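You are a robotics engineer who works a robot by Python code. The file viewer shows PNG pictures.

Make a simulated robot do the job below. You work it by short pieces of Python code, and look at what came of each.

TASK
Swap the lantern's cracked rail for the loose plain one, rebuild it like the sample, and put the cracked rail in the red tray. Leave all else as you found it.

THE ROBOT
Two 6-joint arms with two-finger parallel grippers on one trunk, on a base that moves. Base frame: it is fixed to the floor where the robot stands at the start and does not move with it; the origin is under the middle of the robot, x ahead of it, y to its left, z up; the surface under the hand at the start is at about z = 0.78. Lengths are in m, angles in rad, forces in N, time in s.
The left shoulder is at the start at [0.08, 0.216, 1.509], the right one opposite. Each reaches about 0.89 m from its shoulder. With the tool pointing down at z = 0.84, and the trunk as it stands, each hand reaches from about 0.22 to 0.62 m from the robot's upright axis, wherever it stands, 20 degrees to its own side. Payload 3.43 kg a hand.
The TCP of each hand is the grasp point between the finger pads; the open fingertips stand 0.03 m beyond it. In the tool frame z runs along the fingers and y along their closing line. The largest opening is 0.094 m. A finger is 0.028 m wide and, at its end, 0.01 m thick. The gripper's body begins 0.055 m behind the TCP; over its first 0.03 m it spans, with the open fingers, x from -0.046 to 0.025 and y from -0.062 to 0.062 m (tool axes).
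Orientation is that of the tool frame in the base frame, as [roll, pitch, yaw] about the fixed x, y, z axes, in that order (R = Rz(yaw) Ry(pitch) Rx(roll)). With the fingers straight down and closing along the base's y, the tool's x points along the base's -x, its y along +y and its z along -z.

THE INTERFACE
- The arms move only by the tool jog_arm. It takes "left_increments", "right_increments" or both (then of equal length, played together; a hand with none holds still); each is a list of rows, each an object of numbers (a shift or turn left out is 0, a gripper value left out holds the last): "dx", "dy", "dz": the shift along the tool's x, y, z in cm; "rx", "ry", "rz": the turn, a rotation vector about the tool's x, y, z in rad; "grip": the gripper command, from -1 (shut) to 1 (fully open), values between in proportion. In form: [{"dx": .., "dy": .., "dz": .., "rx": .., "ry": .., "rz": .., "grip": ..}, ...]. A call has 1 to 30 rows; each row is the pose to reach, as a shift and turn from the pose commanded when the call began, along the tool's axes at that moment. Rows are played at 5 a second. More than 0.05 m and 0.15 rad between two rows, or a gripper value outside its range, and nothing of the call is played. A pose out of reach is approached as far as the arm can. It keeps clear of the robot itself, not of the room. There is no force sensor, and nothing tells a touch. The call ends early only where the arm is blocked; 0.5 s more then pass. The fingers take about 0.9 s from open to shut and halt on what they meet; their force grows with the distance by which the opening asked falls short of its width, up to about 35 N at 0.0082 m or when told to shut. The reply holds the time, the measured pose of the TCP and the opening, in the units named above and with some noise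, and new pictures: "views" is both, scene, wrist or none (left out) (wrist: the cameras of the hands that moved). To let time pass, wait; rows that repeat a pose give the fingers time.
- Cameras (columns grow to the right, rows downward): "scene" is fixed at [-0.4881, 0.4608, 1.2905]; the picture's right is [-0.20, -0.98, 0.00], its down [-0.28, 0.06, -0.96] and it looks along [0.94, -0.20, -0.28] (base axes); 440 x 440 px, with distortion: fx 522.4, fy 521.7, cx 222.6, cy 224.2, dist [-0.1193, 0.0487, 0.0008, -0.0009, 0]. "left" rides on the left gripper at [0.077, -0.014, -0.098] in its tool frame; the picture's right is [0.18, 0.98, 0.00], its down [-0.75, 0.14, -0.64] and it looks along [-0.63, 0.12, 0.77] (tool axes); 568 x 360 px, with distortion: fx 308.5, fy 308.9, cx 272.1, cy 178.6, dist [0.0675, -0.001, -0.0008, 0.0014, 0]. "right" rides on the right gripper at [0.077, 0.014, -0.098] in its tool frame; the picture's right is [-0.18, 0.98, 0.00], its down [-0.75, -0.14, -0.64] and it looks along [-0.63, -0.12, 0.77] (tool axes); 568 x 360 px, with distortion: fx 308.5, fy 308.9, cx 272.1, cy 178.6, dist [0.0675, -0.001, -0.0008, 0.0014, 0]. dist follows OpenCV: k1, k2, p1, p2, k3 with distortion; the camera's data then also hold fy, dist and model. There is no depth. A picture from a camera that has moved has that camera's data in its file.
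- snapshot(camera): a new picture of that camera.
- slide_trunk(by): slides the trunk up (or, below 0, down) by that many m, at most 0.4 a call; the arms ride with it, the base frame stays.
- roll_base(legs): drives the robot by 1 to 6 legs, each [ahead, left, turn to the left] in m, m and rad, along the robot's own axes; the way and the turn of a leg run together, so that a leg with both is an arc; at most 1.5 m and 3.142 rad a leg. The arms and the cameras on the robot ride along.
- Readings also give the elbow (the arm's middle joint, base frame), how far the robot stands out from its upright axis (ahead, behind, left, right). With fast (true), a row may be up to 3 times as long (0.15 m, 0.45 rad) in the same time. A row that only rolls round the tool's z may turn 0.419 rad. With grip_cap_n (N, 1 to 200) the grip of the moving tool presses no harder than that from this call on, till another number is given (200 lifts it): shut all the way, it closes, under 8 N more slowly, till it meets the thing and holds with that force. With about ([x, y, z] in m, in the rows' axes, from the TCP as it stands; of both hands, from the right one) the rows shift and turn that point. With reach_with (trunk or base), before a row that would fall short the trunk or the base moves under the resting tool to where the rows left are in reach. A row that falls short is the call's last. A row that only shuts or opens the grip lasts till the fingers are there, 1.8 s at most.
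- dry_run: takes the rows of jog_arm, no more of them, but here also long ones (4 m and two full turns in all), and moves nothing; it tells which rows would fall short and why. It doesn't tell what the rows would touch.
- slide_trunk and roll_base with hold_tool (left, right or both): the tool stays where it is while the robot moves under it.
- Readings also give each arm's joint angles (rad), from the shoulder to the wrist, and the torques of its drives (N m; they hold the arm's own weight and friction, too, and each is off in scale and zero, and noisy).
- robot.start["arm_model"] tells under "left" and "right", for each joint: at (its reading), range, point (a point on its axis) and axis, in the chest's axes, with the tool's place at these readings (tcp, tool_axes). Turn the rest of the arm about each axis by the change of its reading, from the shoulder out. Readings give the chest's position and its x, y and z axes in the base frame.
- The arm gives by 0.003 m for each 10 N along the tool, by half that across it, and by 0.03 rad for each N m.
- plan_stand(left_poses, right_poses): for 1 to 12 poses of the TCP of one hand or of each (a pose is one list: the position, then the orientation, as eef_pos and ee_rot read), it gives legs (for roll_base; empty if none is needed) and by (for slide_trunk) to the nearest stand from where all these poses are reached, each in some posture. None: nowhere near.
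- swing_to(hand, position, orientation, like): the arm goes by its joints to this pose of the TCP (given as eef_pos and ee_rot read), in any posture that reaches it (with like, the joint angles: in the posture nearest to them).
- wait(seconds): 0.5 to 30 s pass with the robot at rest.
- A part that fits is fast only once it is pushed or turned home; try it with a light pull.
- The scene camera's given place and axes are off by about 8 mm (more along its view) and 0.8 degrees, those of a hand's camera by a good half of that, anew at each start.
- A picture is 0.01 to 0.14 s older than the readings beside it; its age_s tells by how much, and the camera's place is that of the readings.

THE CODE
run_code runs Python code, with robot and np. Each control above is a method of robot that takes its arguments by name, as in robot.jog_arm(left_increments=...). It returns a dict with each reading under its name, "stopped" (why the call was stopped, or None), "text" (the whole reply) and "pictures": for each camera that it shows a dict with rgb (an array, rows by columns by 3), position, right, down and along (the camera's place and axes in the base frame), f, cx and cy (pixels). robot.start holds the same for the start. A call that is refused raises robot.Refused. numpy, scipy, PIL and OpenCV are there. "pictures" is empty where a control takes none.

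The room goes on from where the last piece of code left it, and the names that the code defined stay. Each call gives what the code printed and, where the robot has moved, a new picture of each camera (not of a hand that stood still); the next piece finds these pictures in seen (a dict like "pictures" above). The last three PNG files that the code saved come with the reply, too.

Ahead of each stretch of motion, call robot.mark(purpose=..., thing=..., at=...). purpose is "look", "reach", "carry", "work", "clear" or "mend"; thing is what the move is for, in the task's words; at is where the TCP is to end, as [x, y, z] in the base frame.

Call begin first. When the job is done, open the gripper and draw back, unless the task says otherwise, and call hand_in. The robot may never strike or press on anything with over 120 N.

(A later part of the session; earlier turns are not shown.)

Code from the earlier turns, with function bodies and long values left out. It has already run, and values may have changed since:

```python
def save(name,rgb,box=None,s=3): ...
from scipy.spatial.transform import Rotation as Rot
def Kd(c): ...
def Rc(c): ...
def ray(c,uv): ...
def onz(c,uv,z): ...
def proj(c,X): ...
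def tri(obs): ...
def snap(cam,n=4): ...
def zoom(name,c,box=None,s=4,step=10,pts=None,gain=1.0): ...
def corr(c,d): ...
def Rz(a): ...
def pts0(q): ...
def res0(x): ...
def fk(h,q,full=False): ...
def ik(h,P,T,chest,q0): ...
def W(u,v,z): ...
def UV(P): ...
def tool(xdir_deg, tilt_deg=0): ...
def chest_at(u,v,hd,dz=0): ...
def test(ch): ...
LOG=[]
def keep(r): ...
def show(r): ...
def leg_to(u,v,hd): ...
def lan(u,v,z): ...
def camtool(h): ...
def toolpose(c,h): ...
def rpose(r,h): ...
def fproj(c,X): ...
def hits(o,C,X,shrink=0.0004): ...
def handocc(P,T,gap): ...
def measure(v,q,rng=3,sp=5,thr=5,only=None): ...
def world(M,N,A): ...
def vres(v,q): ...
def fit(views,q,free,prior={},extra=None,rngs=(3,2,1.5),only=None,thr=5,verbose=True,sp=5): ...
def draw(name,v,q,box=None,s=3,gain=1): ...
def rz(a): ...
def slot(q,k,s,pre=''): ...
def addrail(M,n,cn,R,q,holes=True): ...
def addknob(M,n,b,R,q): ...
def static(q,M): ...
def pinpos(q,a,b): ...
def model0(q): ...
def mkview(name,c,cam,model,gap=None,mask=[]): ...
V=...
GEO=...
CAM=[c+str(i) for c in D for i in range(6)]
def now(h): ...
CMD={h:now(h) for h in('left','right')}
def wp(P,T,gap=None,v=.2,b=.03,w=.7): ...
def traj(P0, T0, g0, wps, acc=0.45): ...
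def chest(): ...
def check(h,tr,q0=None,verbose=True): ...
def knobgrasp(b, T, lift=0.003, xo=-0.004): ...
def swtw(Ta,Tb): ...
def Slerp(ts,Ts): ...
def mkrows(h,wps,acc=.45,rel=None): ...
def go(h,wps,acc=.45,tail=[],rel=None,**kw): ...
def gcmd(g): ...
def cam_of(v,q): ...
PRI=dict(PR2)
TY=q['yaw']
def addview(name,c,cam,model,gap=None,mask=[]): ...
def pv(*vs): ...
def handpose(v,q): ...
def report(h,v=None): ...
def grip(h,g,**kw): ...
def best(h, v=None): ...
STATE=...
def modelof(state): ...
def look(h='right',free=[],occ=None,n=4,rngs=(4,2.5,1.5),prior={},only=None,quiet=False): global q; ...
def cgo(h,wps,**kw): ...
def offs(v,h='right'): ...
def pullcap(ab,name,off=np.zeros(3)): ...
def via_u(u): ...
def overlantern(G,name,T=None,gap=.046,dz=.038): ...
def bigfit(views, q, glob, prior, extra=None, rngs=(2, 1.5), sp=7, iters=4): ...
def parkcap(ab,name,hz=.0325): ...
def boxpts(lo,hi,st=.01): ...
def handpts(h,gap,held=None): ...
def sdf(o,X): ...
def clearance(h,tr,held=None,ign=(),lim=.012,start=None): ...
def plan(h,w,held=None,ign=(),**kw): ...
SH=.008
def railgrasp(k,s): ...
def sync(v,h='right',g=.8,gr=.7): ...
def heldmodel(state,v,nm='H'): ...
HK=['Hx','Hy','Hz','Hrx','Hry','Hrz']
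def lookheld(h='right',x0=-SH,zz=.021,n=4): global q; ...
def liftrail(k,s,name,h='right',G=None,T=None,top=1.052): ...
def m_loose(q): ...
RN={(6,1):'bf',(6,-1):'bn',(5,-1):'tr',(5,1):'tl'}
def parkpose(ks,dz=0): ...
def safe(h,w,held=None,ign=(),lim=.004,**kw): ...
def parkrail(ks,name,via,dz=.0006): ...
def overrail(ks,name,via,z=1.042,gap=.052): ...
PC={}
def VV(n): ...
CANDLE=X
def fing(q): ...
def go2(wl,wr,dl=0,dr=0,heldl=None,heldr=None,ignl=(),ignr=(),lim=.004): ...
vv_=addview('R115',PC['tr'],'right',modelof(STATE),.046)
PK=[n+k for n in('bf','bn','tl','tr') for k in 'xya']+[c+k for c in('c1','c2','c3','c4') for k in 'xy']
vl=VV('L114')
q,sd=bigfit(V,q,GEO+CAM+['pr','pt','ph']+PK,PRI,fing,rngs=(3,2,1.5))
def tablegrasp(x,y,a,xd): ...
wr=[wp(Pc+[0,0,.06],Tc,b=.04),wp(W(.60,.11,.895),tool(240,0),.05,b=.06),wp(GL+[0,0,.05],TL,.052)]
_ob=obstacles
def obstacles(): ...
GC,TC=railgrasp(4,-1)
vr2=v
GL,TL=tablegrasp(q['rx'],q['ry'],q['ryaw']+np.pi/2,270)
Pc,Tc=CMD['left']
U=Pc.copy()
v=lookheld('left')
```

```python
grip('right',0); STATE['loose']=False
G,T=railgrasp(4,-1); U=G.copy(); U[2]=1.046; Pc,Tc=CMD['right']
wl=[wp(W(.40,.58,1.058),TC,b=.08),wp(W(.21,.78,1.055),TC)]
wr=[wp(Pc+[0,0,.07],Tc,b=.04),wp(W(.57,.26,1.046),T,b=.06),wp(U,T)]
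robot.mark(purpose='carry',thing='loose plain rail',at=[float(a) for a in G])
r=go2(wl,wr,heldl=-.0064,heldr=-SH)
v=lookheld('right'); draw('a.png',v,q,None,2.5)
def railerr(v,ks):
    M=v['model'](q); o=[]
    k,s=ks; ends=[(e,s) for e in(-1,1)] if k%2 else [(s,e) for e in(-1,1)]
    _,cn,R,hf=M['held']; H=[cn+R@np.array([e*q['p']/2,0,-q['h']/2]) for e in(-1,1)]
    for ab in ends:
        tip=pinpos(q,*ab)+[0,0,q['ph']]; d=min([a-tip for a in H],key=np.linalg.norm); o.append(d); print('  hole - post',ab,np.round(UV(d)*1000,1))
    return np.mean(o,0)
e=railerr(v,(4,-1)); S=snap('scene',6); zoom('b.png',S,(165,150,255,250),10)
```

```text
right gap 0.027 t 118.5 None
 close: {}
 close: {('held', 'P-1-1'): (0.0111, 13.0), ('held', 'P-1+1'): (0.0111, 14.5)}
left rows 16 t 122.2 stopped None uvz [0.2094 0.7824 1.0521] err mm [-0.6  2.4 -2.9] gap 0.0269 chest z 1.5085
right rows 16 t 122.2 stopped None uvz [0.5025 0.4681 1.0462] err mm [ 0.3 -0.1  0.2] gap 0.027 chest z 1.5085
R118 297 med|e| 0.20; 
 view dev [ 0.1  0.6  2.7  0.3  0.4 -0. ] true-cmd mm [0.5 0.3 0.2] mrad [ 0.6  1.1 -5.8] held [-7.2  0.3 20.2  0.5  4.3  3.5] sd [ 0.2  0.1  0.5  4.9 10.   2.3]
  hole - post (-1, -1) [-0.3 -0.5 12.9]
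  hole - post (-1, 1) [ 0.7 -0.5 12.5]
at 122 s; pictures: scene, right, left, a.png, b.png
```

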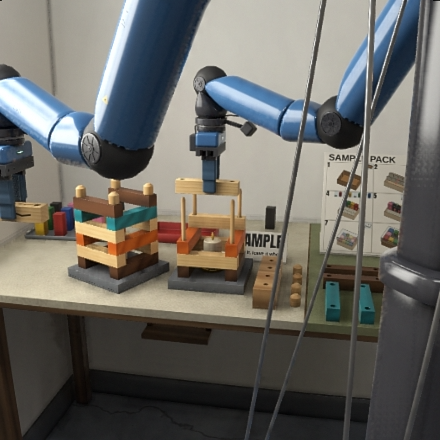

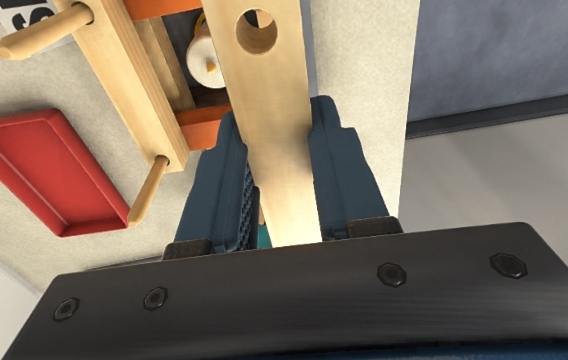

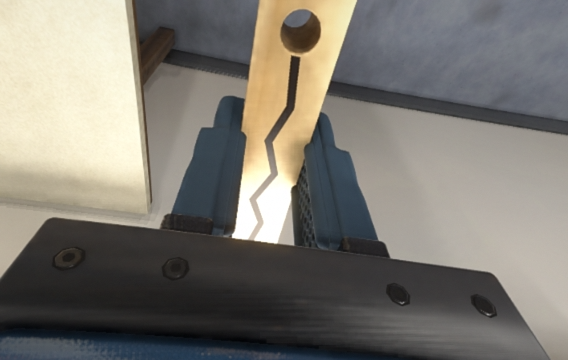

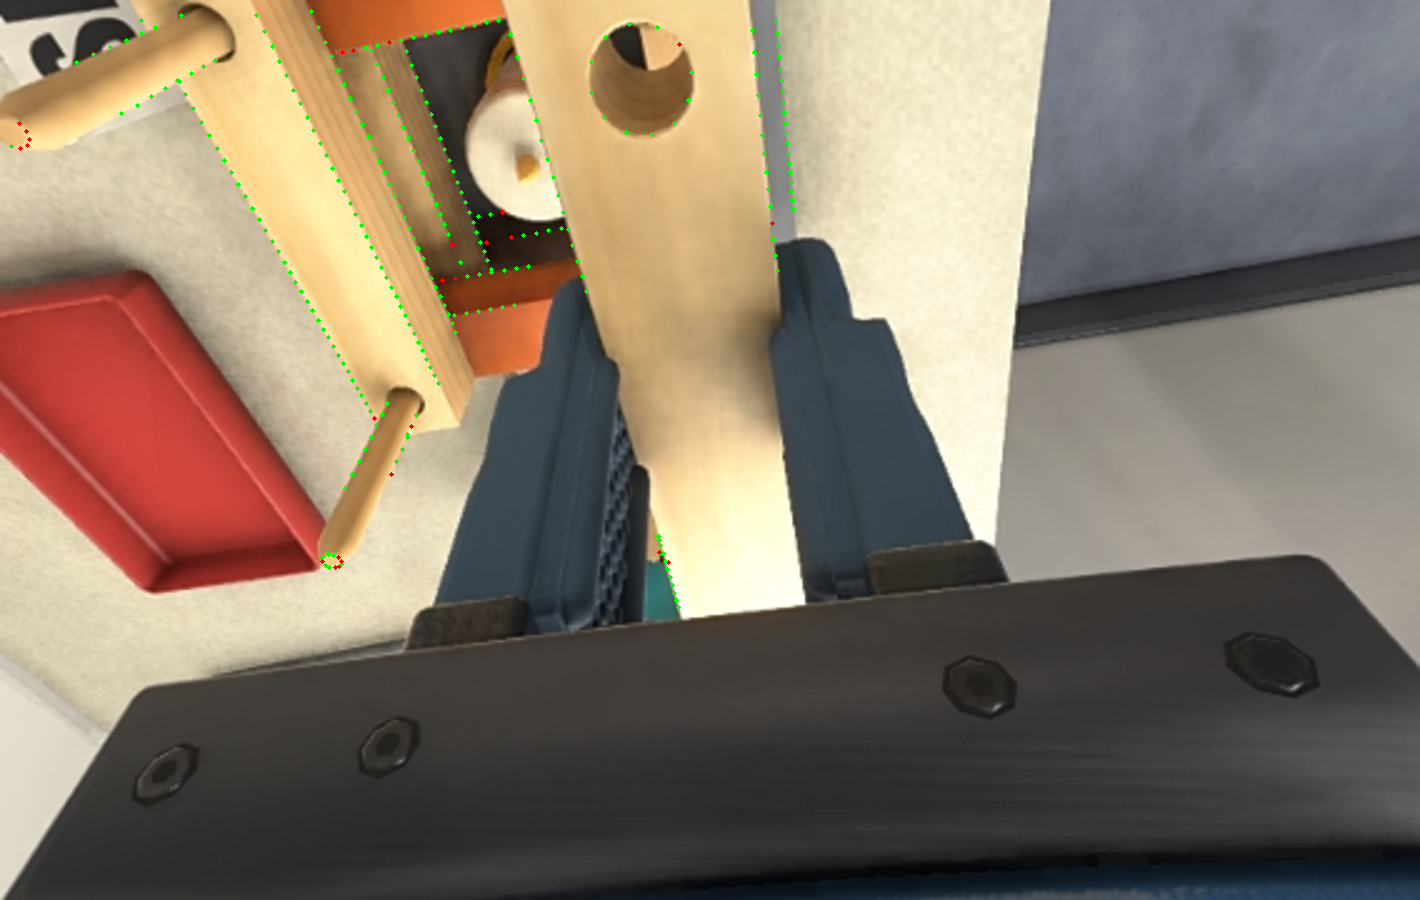

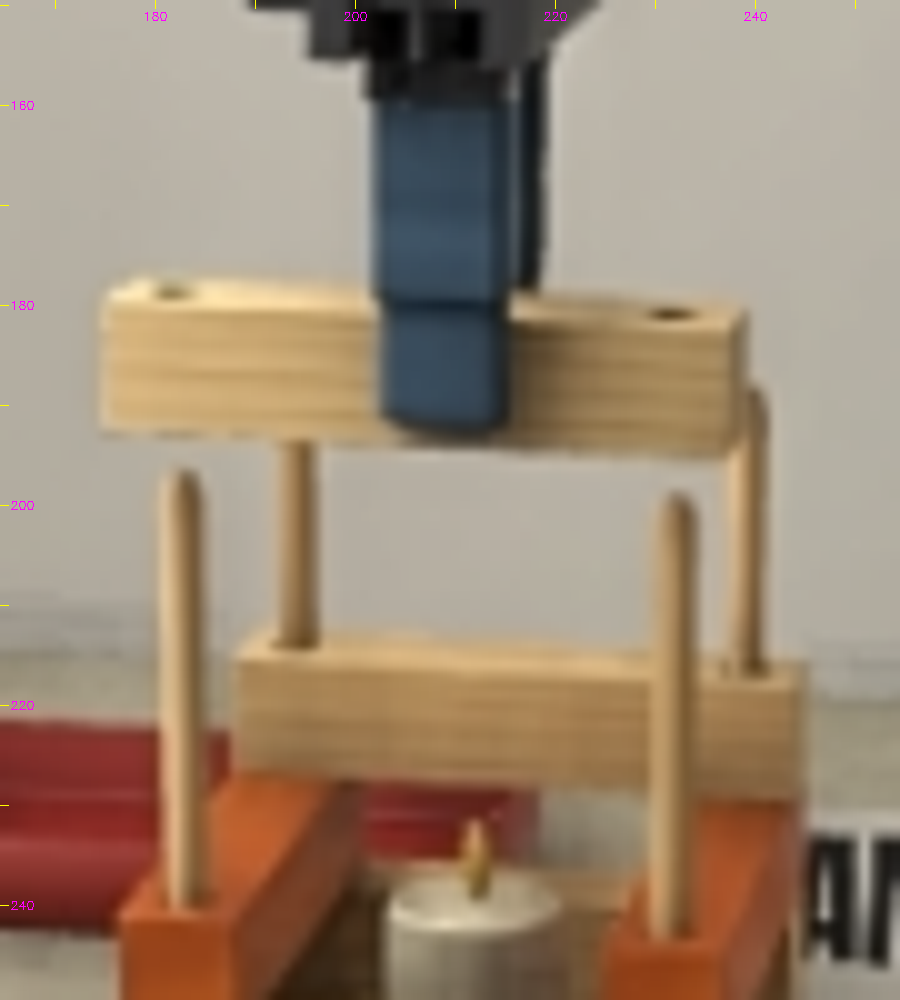

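```python
def scenecheck(v,S=None,show=False):
    S=snap('scene',6) if S is None else S; base=v['model']
    def m(q):
        M=base(q)
        for n in M:
            if n.startswith('held'): k,cn,R,hf=M[n]; M[n]=(k,cn+W(0,q['Sv'],q['Sz']),R,hf)
        return M
    P,T=handpose(v,q); s=mkview('Sx',S,'scene',m,mask=[[(280,200),(300,200),(272,330),(262,330)]]); s['occ']=handocc(P,T,.027)
    q1,_=fit([s],dict(q,Sv=0.,Sz=0.),['scene0','scene1'],only=lambda n:n[0] in'rpk' or n=='base',rngs=(2,1.5),sp=3,verbose=False)
    q1,sd=fit([s],q1,['Sv','Sz'],only=lambda n:n.startswith('held'),rngs=(2.5,1.5),sp=2,verbose=False)
    print('  scene says held part is off by v,z mm',round(q1['Sv']*1000,2),round(q1['Sz']*1000,2),'cam shift',np.round([(q1[k]-q[k])*1000 for k in('scene0','scene1')],2))
    if show: draw('b.png',s,q1,(165,150,255,250),10)
    return q1['Sv']
scenecheck(v,S,True)
```

```text
scene says held part is off by v,z mm 0.81 -1.66 cam shift [0.26 0.07]
at 122 s; pictures: b.png
```

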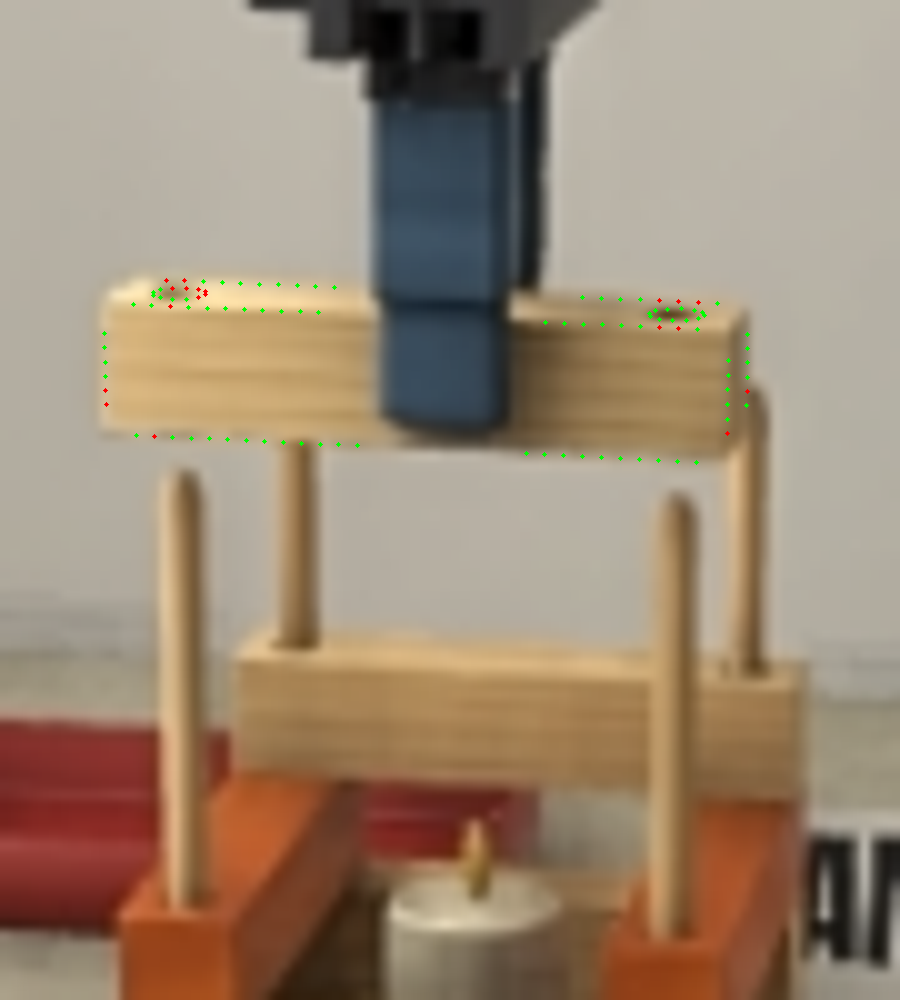

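```python
Pc,Tc=CMD['right']; Tn=Rot.from_euler('z',.003).as_matrix()@Tc; P1=Pc-e*[1,1,0]*.5; P1[2]=1.003
r=cgo('right',[wp(P1,Tn,v=.03)]); print(r['right_joint torques'],LOG[-2]['right_joint torques'])
v=lookheld('right'); draw('a.png',v,q,None,2.5); e=railerr(v,(4,-1))
```

```text
right rows 8 t 124.0 stopped None uvz [0.5024 0.4702 1.0029] err mm [ 0.31  1.68 -0.09] mrad [ 0.  -0.5 -1. ] gap 0.027 chest z 1.5085
[1.38, 16.13, 0.05, 9.25, -0.13, 0.3, -0.2] [2.63, 16.92, 0.27, 9.29, -0.01, 0.17, -0.26]
R119 315 med|e| 0.23; 
 view dev [-0.7  2.  -0.6 -0.6 -1.2  0.1] true-cmd mm [0.2 0.3 0.1] mrad [-1.4  1.1 -1.5] held [-7.3  0.3 20.3 -0.2  3.3  3.3] sd [ 0.2  0.1  0.5  4.9 10.2  2.3]
  hole - post (-1, -1) [ -0.4  -0.3 -30.3]
  hole - post (-1, 1) [ -0.2  -0.3 -30.8]
at 124 s; pictures: scene, right, a.png
```

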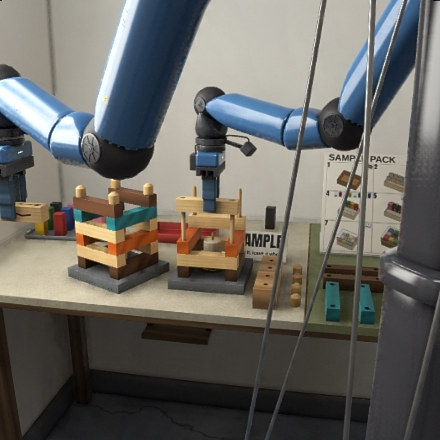

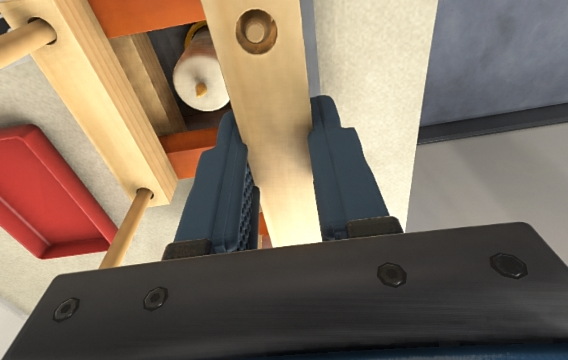

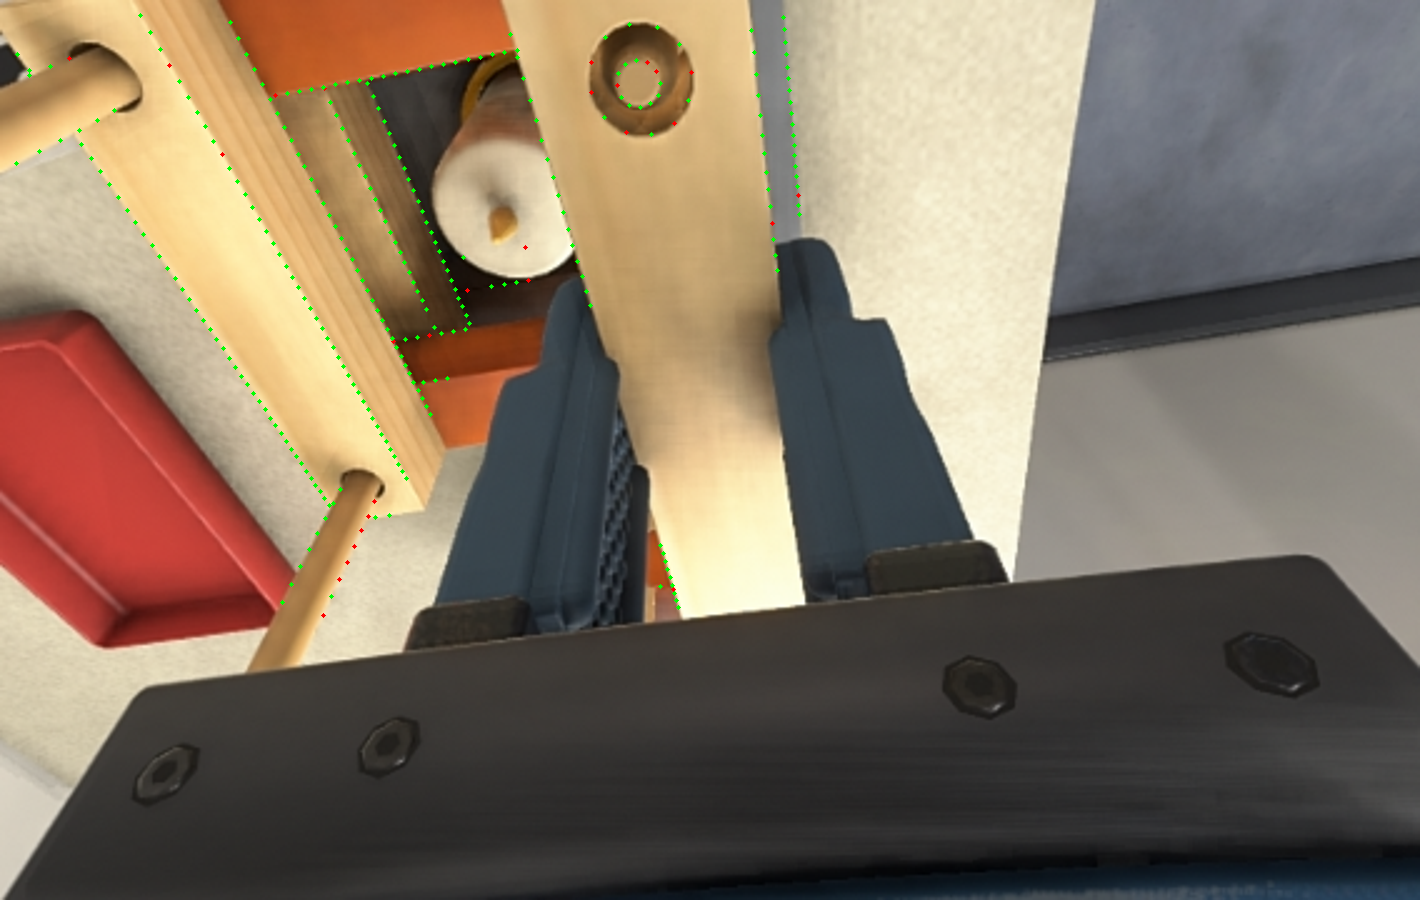

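```python
def seatrail(ks,name,e,dz=.0002,vv=.05):
    Pc,Tc=CMD['right']; P1=Pc-e*[1,1,0]*.6; P1[2]=slot(q,*ks)[0][2]+q['Hz']+dz
    r=cgo('right',[wp(P1,Tc,v=vv)]); c0=snap('right',2); print(r['right_joint torques'])
    assert not r['stopped'] and abs(now('right')[0][2]-P1[2])<.004
    U=P1.copy(); U[2]=1.045; robot.mark(purpose='clear',thing=name,at=[float(a) for a in U]); grip('right',.046); STATE['rails'][ks]=('on',None); c1=snap('right',2)
    d=dict(c0); d['rgb']=np.hstack([c0['rgb'][:260,130:430],c1['rgb'][:260,130:430]]); zoom('b.png',d,None,2)
def fetchrail(ks,name,via,zup=1.043):
    n=RN[ks]; G,T=tablegrasp(q[n+'x'],q[n+'y'],q[n+'a'],180 if ks[0]%2 else 270); Pc,Tc=CMD['right']; U=Pc.copy(); U[2]=zup
    robot.mark(purpose='reach',thing=name,at=[float(a) for a in G])
    safe('right',[wp(U,Tc,b=.012,v=.12)]+[wp(W(*p),Tv,b=b) for p,Tv,b in via]+[wp(G+[0,0,.07],T,.048,b=.04),wp(G+[0,0,.04],T,.048,v=.1)])
    v=look('right',[n+'x',n+'y',n+'a'],prior={n+k:(q[n+k],.002 if k!='a' else .01) for k in 'xya'}); draw('a.png',v,q,None,2.5); sync(v,g=.7,gr=.3); return v
seatrail((4,-1),'plain rail',e)
v=fetchrail((5,1),'left teal rail',[((.51,.31,1.035),tool(255,0),.04)])
```

```text
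right rows 8 t 125.9 stopped None uvz [0.5032 0.4693 0.9302] err mm [ 0.96  0.68 -0.08] mrad [-0.7 -0.4 -1.9] gap 0.027 chest z 1.5086
[2.02, 16.18, 0.41, 7.13, -0.07, 0.57, -0.24]
right gap 0.0458 t 127.0 None
 close: {('tips', 'r4-1'): (0.009, 0.0), ('fing', 'r4-1'): (0.0101, 0.0)}
right rows 22 t 131.8 stopped None uvz [0.4376 0.1189 0.8575] err mm [0.81 2.09 0.77] mrad [-1.   4.1 -4.7] gap 0.0468 chest z 1.5085
R120 300 med|e| 0.26; 
 view dev [-6.2  1.4  0.3 -0.4 -0.7 -0.4] true-cmd mm [0.7 1.2 0.4] mrad [-7.2  3.  -4.4] {'tlx': (np.float64(0.4558), np.float64(0.0001)), 'tly': (np.float64(-0.0634), np.float64(0.0001)), 'tla': (np.float64(-0.3891), np.float64(0.0009))}
at 132 s; pictures: scene, right, b.png, a.png
```

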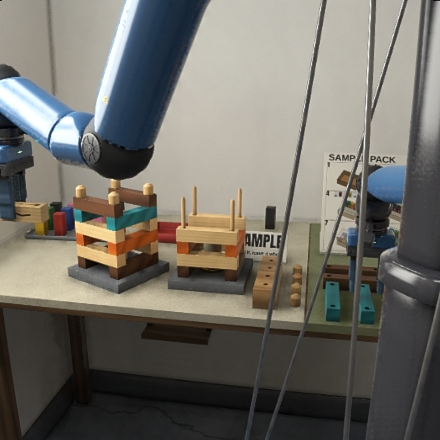

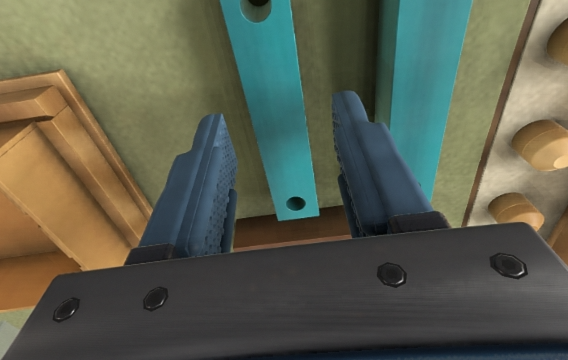

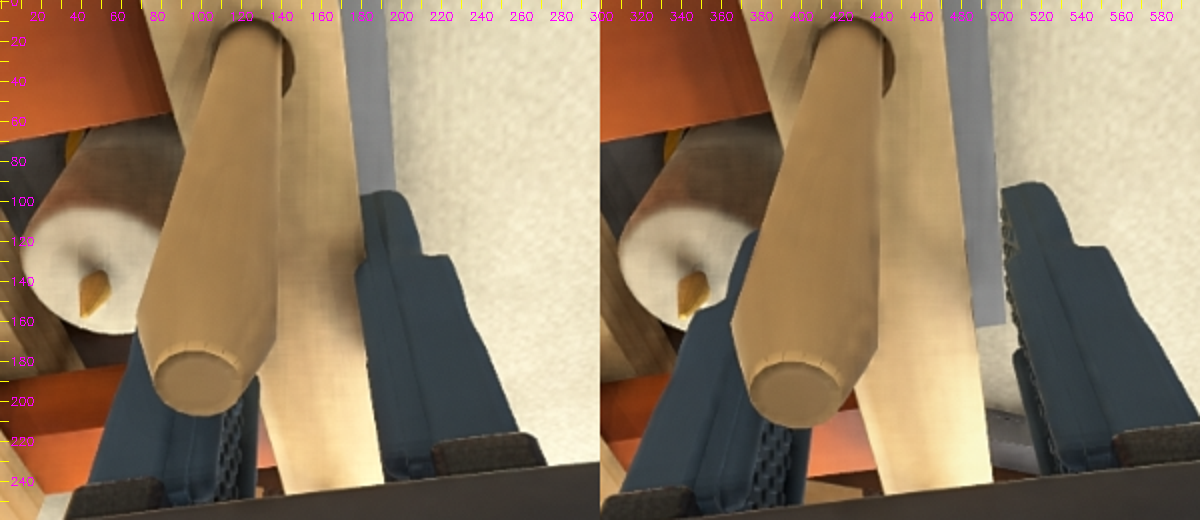

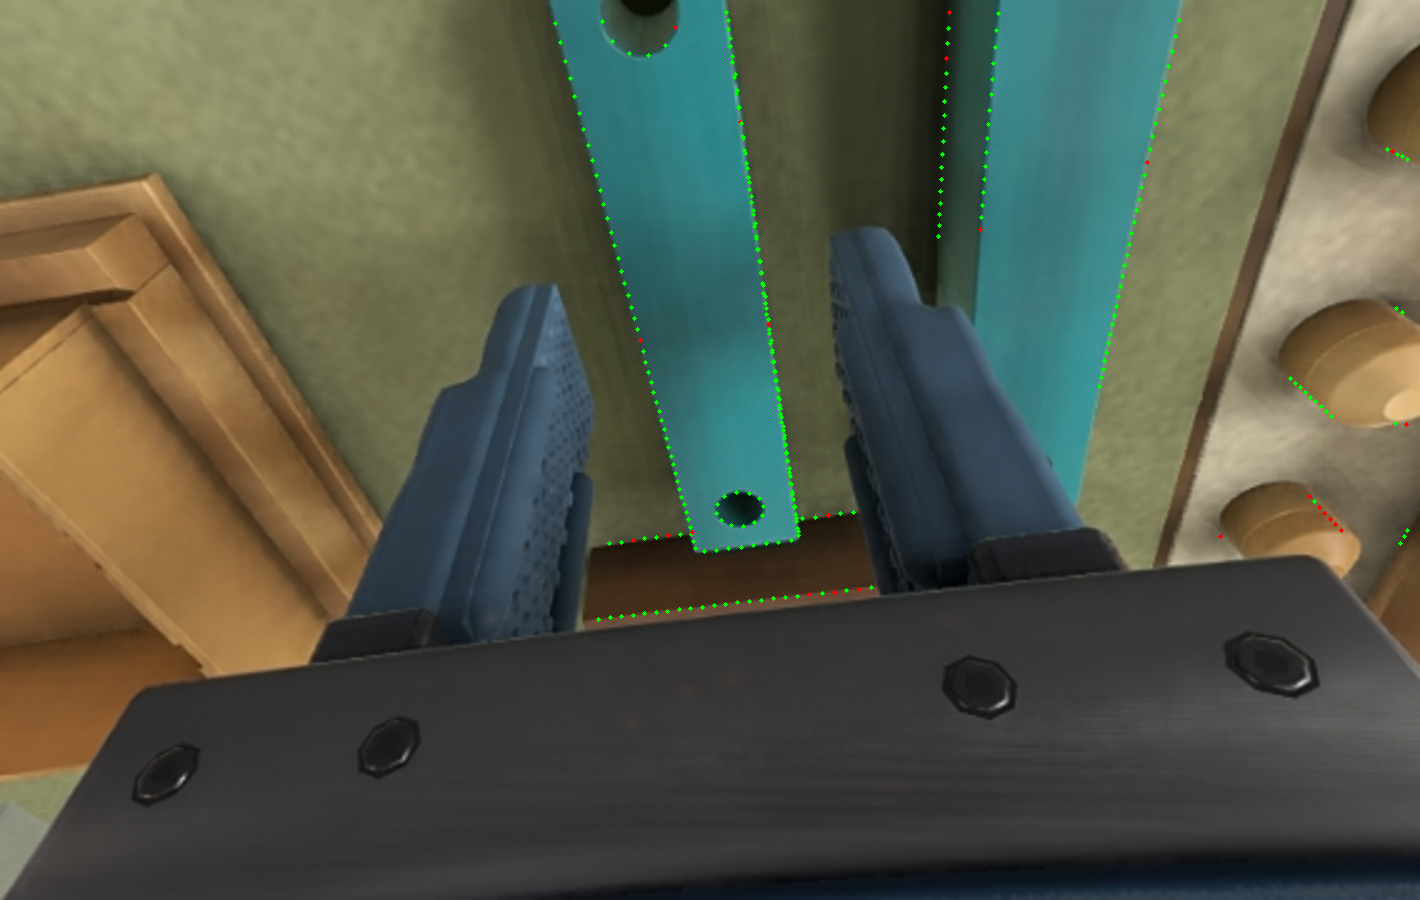

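```python
def bringrail(ks,name,via):
    n=RN[ks]; G,T=tablegrasp(q[n+'x'],q[n+'y'],q[n+'a'],180 if ks[0]%2 else 270)
    cgo('right',[wp(G,T,v=.07)]); r=grip('right',0); assert .024<r['right_finger_gap']<.03; STATE['rails'][ks]=('hand',None)
    G2,T2=railgrasp(*ks); U=G2.copy(); U[2]=1.047
    robot.mark(purpose='carry',thing=name,at=[float(a) for a in G2])
    safe('right',[wp(G+[0,0,.07],T,b=.04)]+[wp(W(*p),T2,b=b) for p,b in via]+[wp(U,T2)],-SH)
    v=lookheld('right'); draw('a.png',v,q,None,2.5); e=railerr(v,ks); scenecheck(v,None,True); return v,e
v,e=bringrail((5,1),'left teal rail',[((.55,.31,1.047),.06)])
```

```text
right rows 4 t 132.9 stopped None uvz [0.4371 0.117  0.8156] err mm [-0.09  0.46 -1.08] mrad [ 0.9 -2.   0.2] gap 0.0468 chest z 1.5085
right gap 0.0268 t 133.8 None
 close: {}
right rows 17 t 137.7 stopped None uvz [0.5496 0.5324 1.0475] err mm [-1.56 -0.78  0.49] mrad [ 5.8 -0.9 -4.1] gap 0.0268 chest z 1.5085
R121 798 med|e| 0.19; 
 view dev [-2.  -1.6  0.1  0.1 -1.6  0. ] true-cmd mm [-0.8 -2.2  0.5] mrad [ 4.5 -3.2 -4. ] held [-7.7  0.4 19.6 -0.3 -0.3 -1.3] sd [0.2 0.1 0.4 4.9 8.9 2. ]
  hole - post (-1, 1) [-1.  -1.5 14.4]
  hole - post (1, 1) [-1.  -1.8 14.8]
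  scene says held part is off by v,z mm 0.43 -1.03 cam shift [0.3  0.06]
at 138 s; pictures: scene, right, a.png, b.png
```

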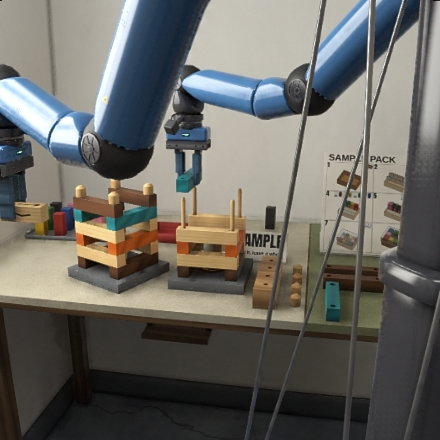

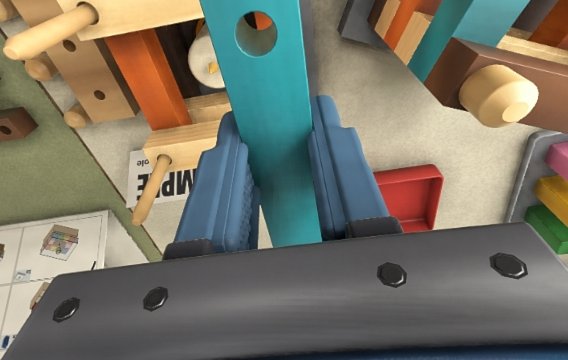

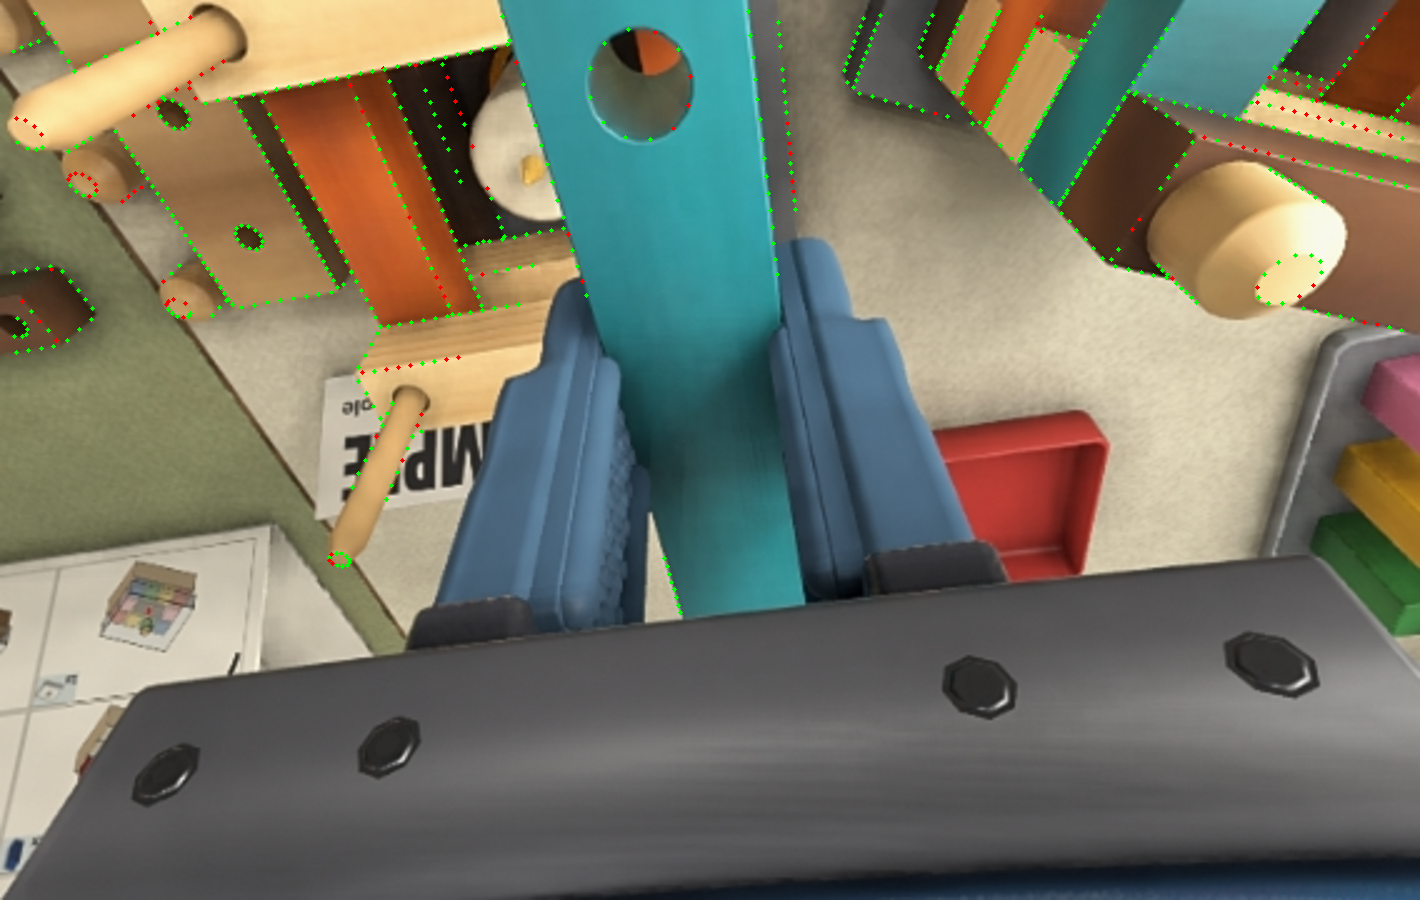

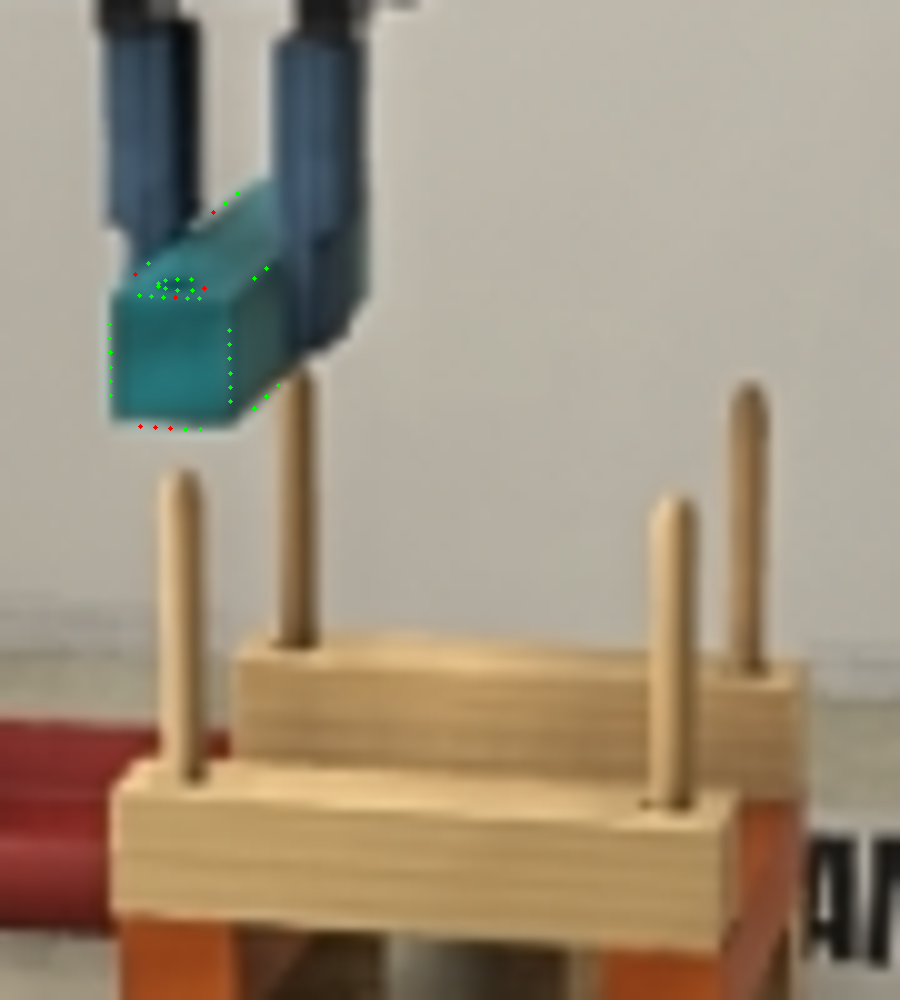

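```python
def threadrail(ks,name,e,yaw=0.):
    Pc,Tc=CMD['right']; Tn=Rot.from_euler('z',yaw).as_matrix()@Tc; P1=Pc-e*[1,1,0]*.85; P0=P1-[0,0,.008]; P1[2]=1.003; H0=np.array([q[k] for k in HK])
    r=cgo('right',[wp(P0,Tn,v=.03,b=.003),wp(P1,Tn,v=.035)]); assert not r['stopped']
    v=lookheld('right',x0=q['Hx'],zz=q['Hz']); e=railerr(v,ks); draw('c.png',v,q,(130,0,430,260),3)
    assert np.abs(e[:2]).max()<.002 and abs(q['Hz']-H0[2])<.0015 and abs(e[2]+.031)<.004
    seatrail(ks,name,e,.0006)
threadrail((5,1),'left teal rail',e,.002)
v=fetchrail((5,-1),'right teal rail',[((.54,.31,1.035),tool(180,0),.04)])
```

```text
right rows 7 t 139.4 stopped None uvz [0.5515 0.5333 1.0027] err mm [-0.58 -1.32 -0.28] mrad [ 6.2 -2.7 -7.2] gap 0.0268 chest z 1.5085
R122 738 med|e| 0.22; 
 view dev [-0.5 -0.6  2.9  0.2 -0.5  0.6] true-cmd mm [-0.2 -1.7  0.3] mrad [ 5.9 -3.5 -4.2] held [-7.7  0.4 19.6  0.1 -1.4 -1.5] sd [0.2 0.1 0.4 4.9 9.  2.1]
  hole - post (-1, 1) [  0.4   0.3 -29.8]
  hole - post (1, 1) [  0.4   0.3 -29.3]
right rows 5 t 140.7 stopped None uvz [0.5527 0.5325 0.959 ] err mm [ 0.93 -1.96 -0.95] mrad [ 2.3 -3.2 -6.6] gap 0.0268 chest z 1.5085
[1.77, 21.09, 0.54, 7.07, 0.02, 0.22, -0.23]
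right gap 0.046 t 141.9 None
 close: {('tips', 'r5+1'): (0.0079, 0.0), ('fing', 'r5+1'): (0.009, 0.0)}
right rows 18 t 146.1 stopped None uvz [0.4372 0.1854 0.8553] err mm [ 0.52 -0.77 -1.43] mrad [ 0.2 -1.3  2.5] gap 0.048 chest z 1.5085
R123 237 med|e| 0.21; 
 view dev [-4.1  1.7  0.  -0.7  0.6  0.2] true-cmd mm [-0.3 -0.5 -1.2] mrad [-4.2 -1.3  2.5] {'trx': (np.float64(0.4818), np.float64(0.0001)), 'try': (np.float64(0.0012), np.float64(0.0001)), 'tra': (np.float64(-0.398), np.float64(0.0013))}
at 146 s; pictures: scene, right, c.png, b.png, a.png
```

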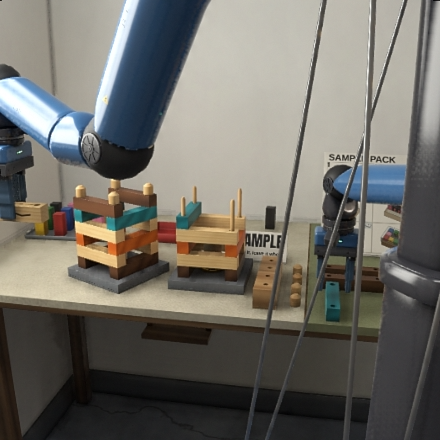

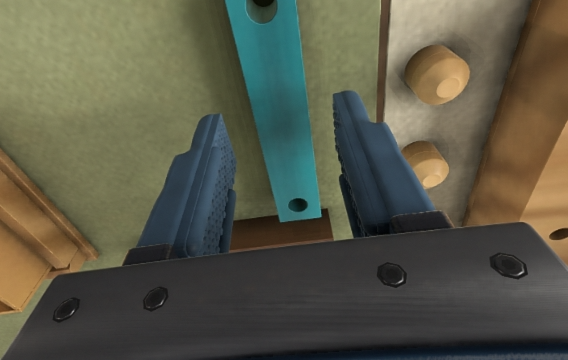

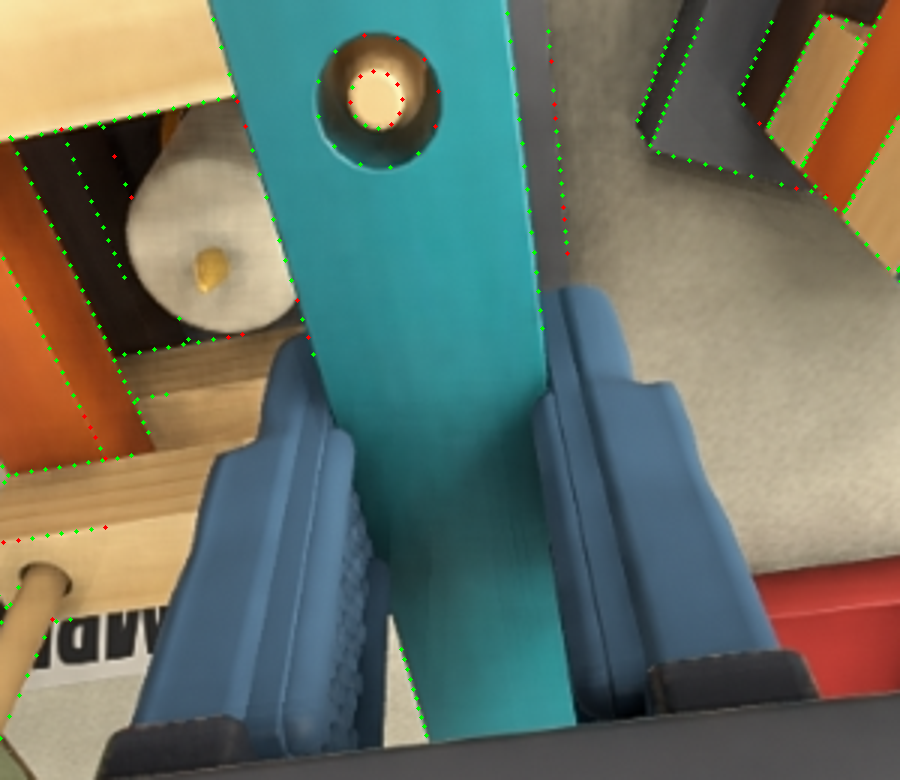

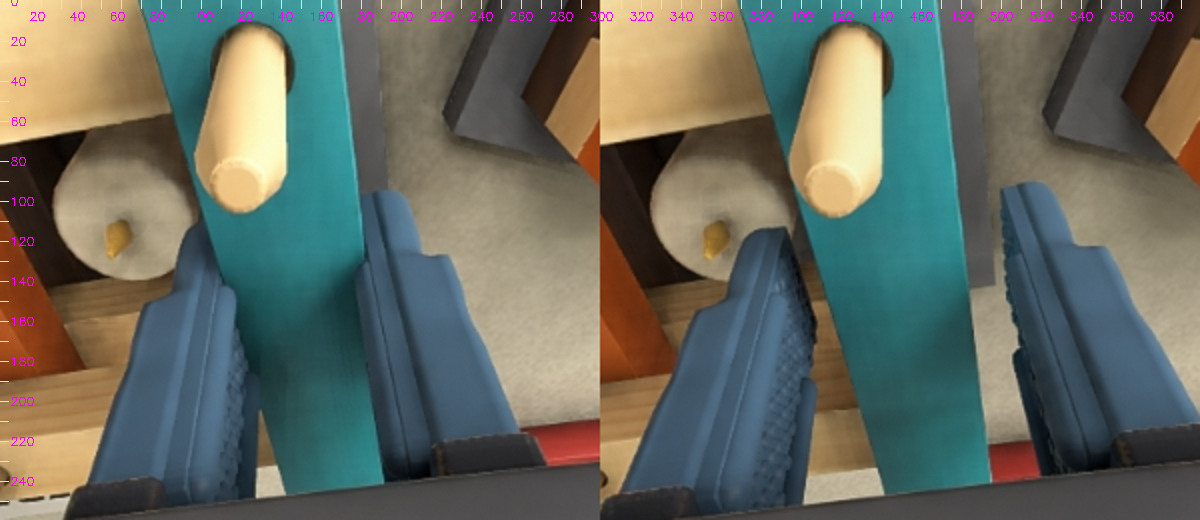

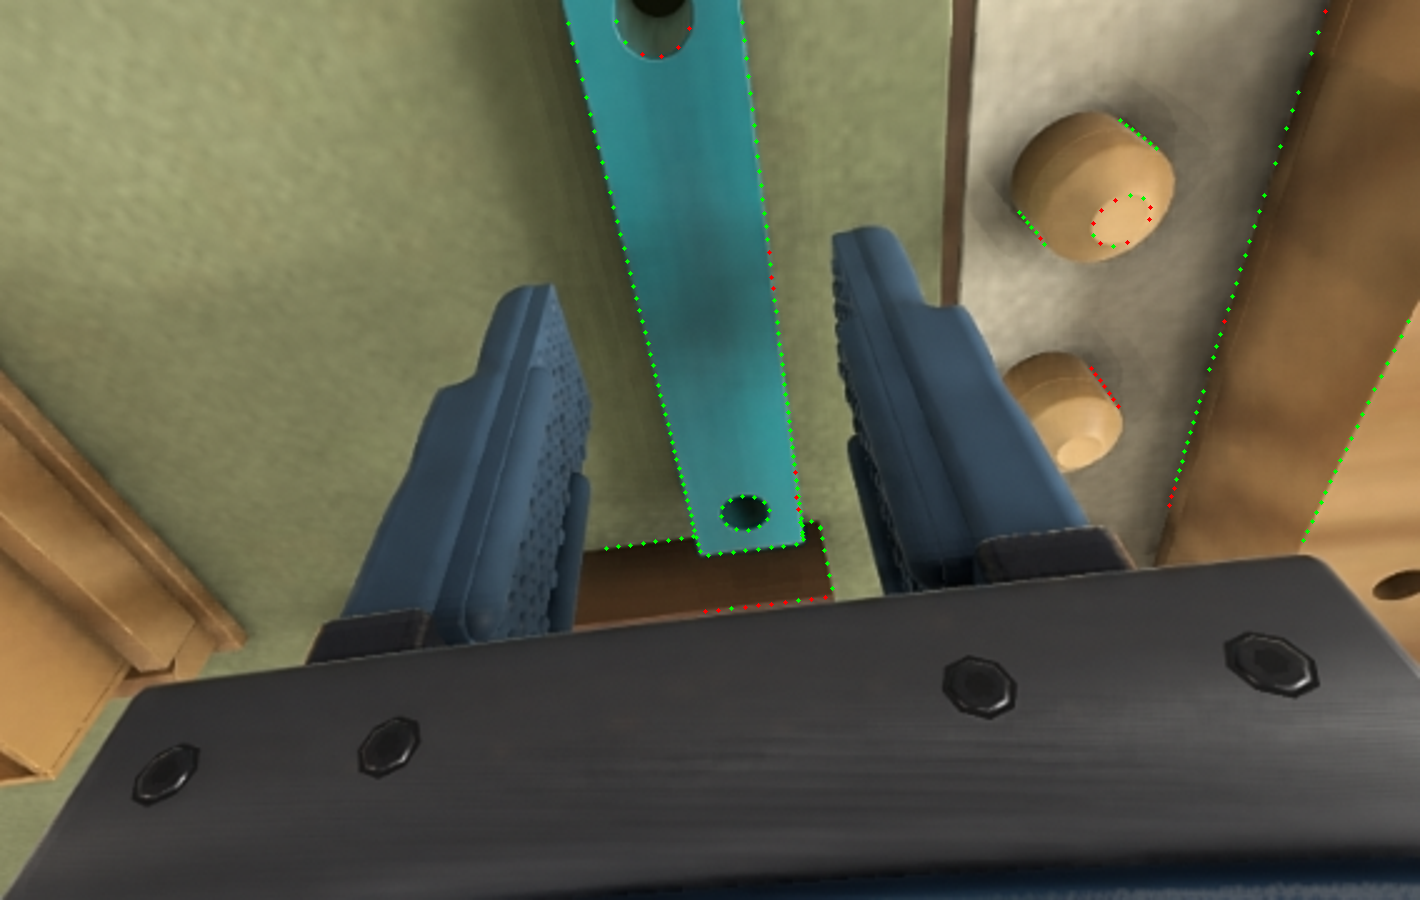

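```python
v,e=bringrail((5,-1),'right teal rail',[((.545,.32,1.047),.05)])
```

```text
right rows 4 t 147.3 stopped None uvz [0.4356 0.1863 0.8192] err mm [-0.81  0.08  2.46] mrad [-0.2  0.2  0.8] gap 0.048 chest z 1.5085
right gap 0.0269 t 148.3 None
 close: {}
right rows 13 t 151.4 stopped None uvz [0.5519 0.4182 1.0494] err mm [ 0.79 -1.03  2.39] mrad [-0.4  0.2 -5. ] gap 0.0269 chest z 1.5085
R124 580 med|e| 0.18; 
 view dev [ 0.3 -1.6  2.  -0.5 -0.5  0.5] true-cmd mm [ 0.5 -1.7  2.9] mrad [ 0.5 -1.2 -3. ] held [-7.9  0.4 20.8 -0.3 -4.6 -0.4] sd [0.2 0.1 0.5 4.9 9.7 2.2]
  hole - post (-1, -1) [ 0.5 -1.1 15.4]
  hole - post (1, -1) [ 0.5 -1.4 16. ]
  scene says held part is off by v,z mm 0.58 -0.83 cam shift [0.22 0.12]
at 151 s; pictures: scene, right, a.png, b.png
```

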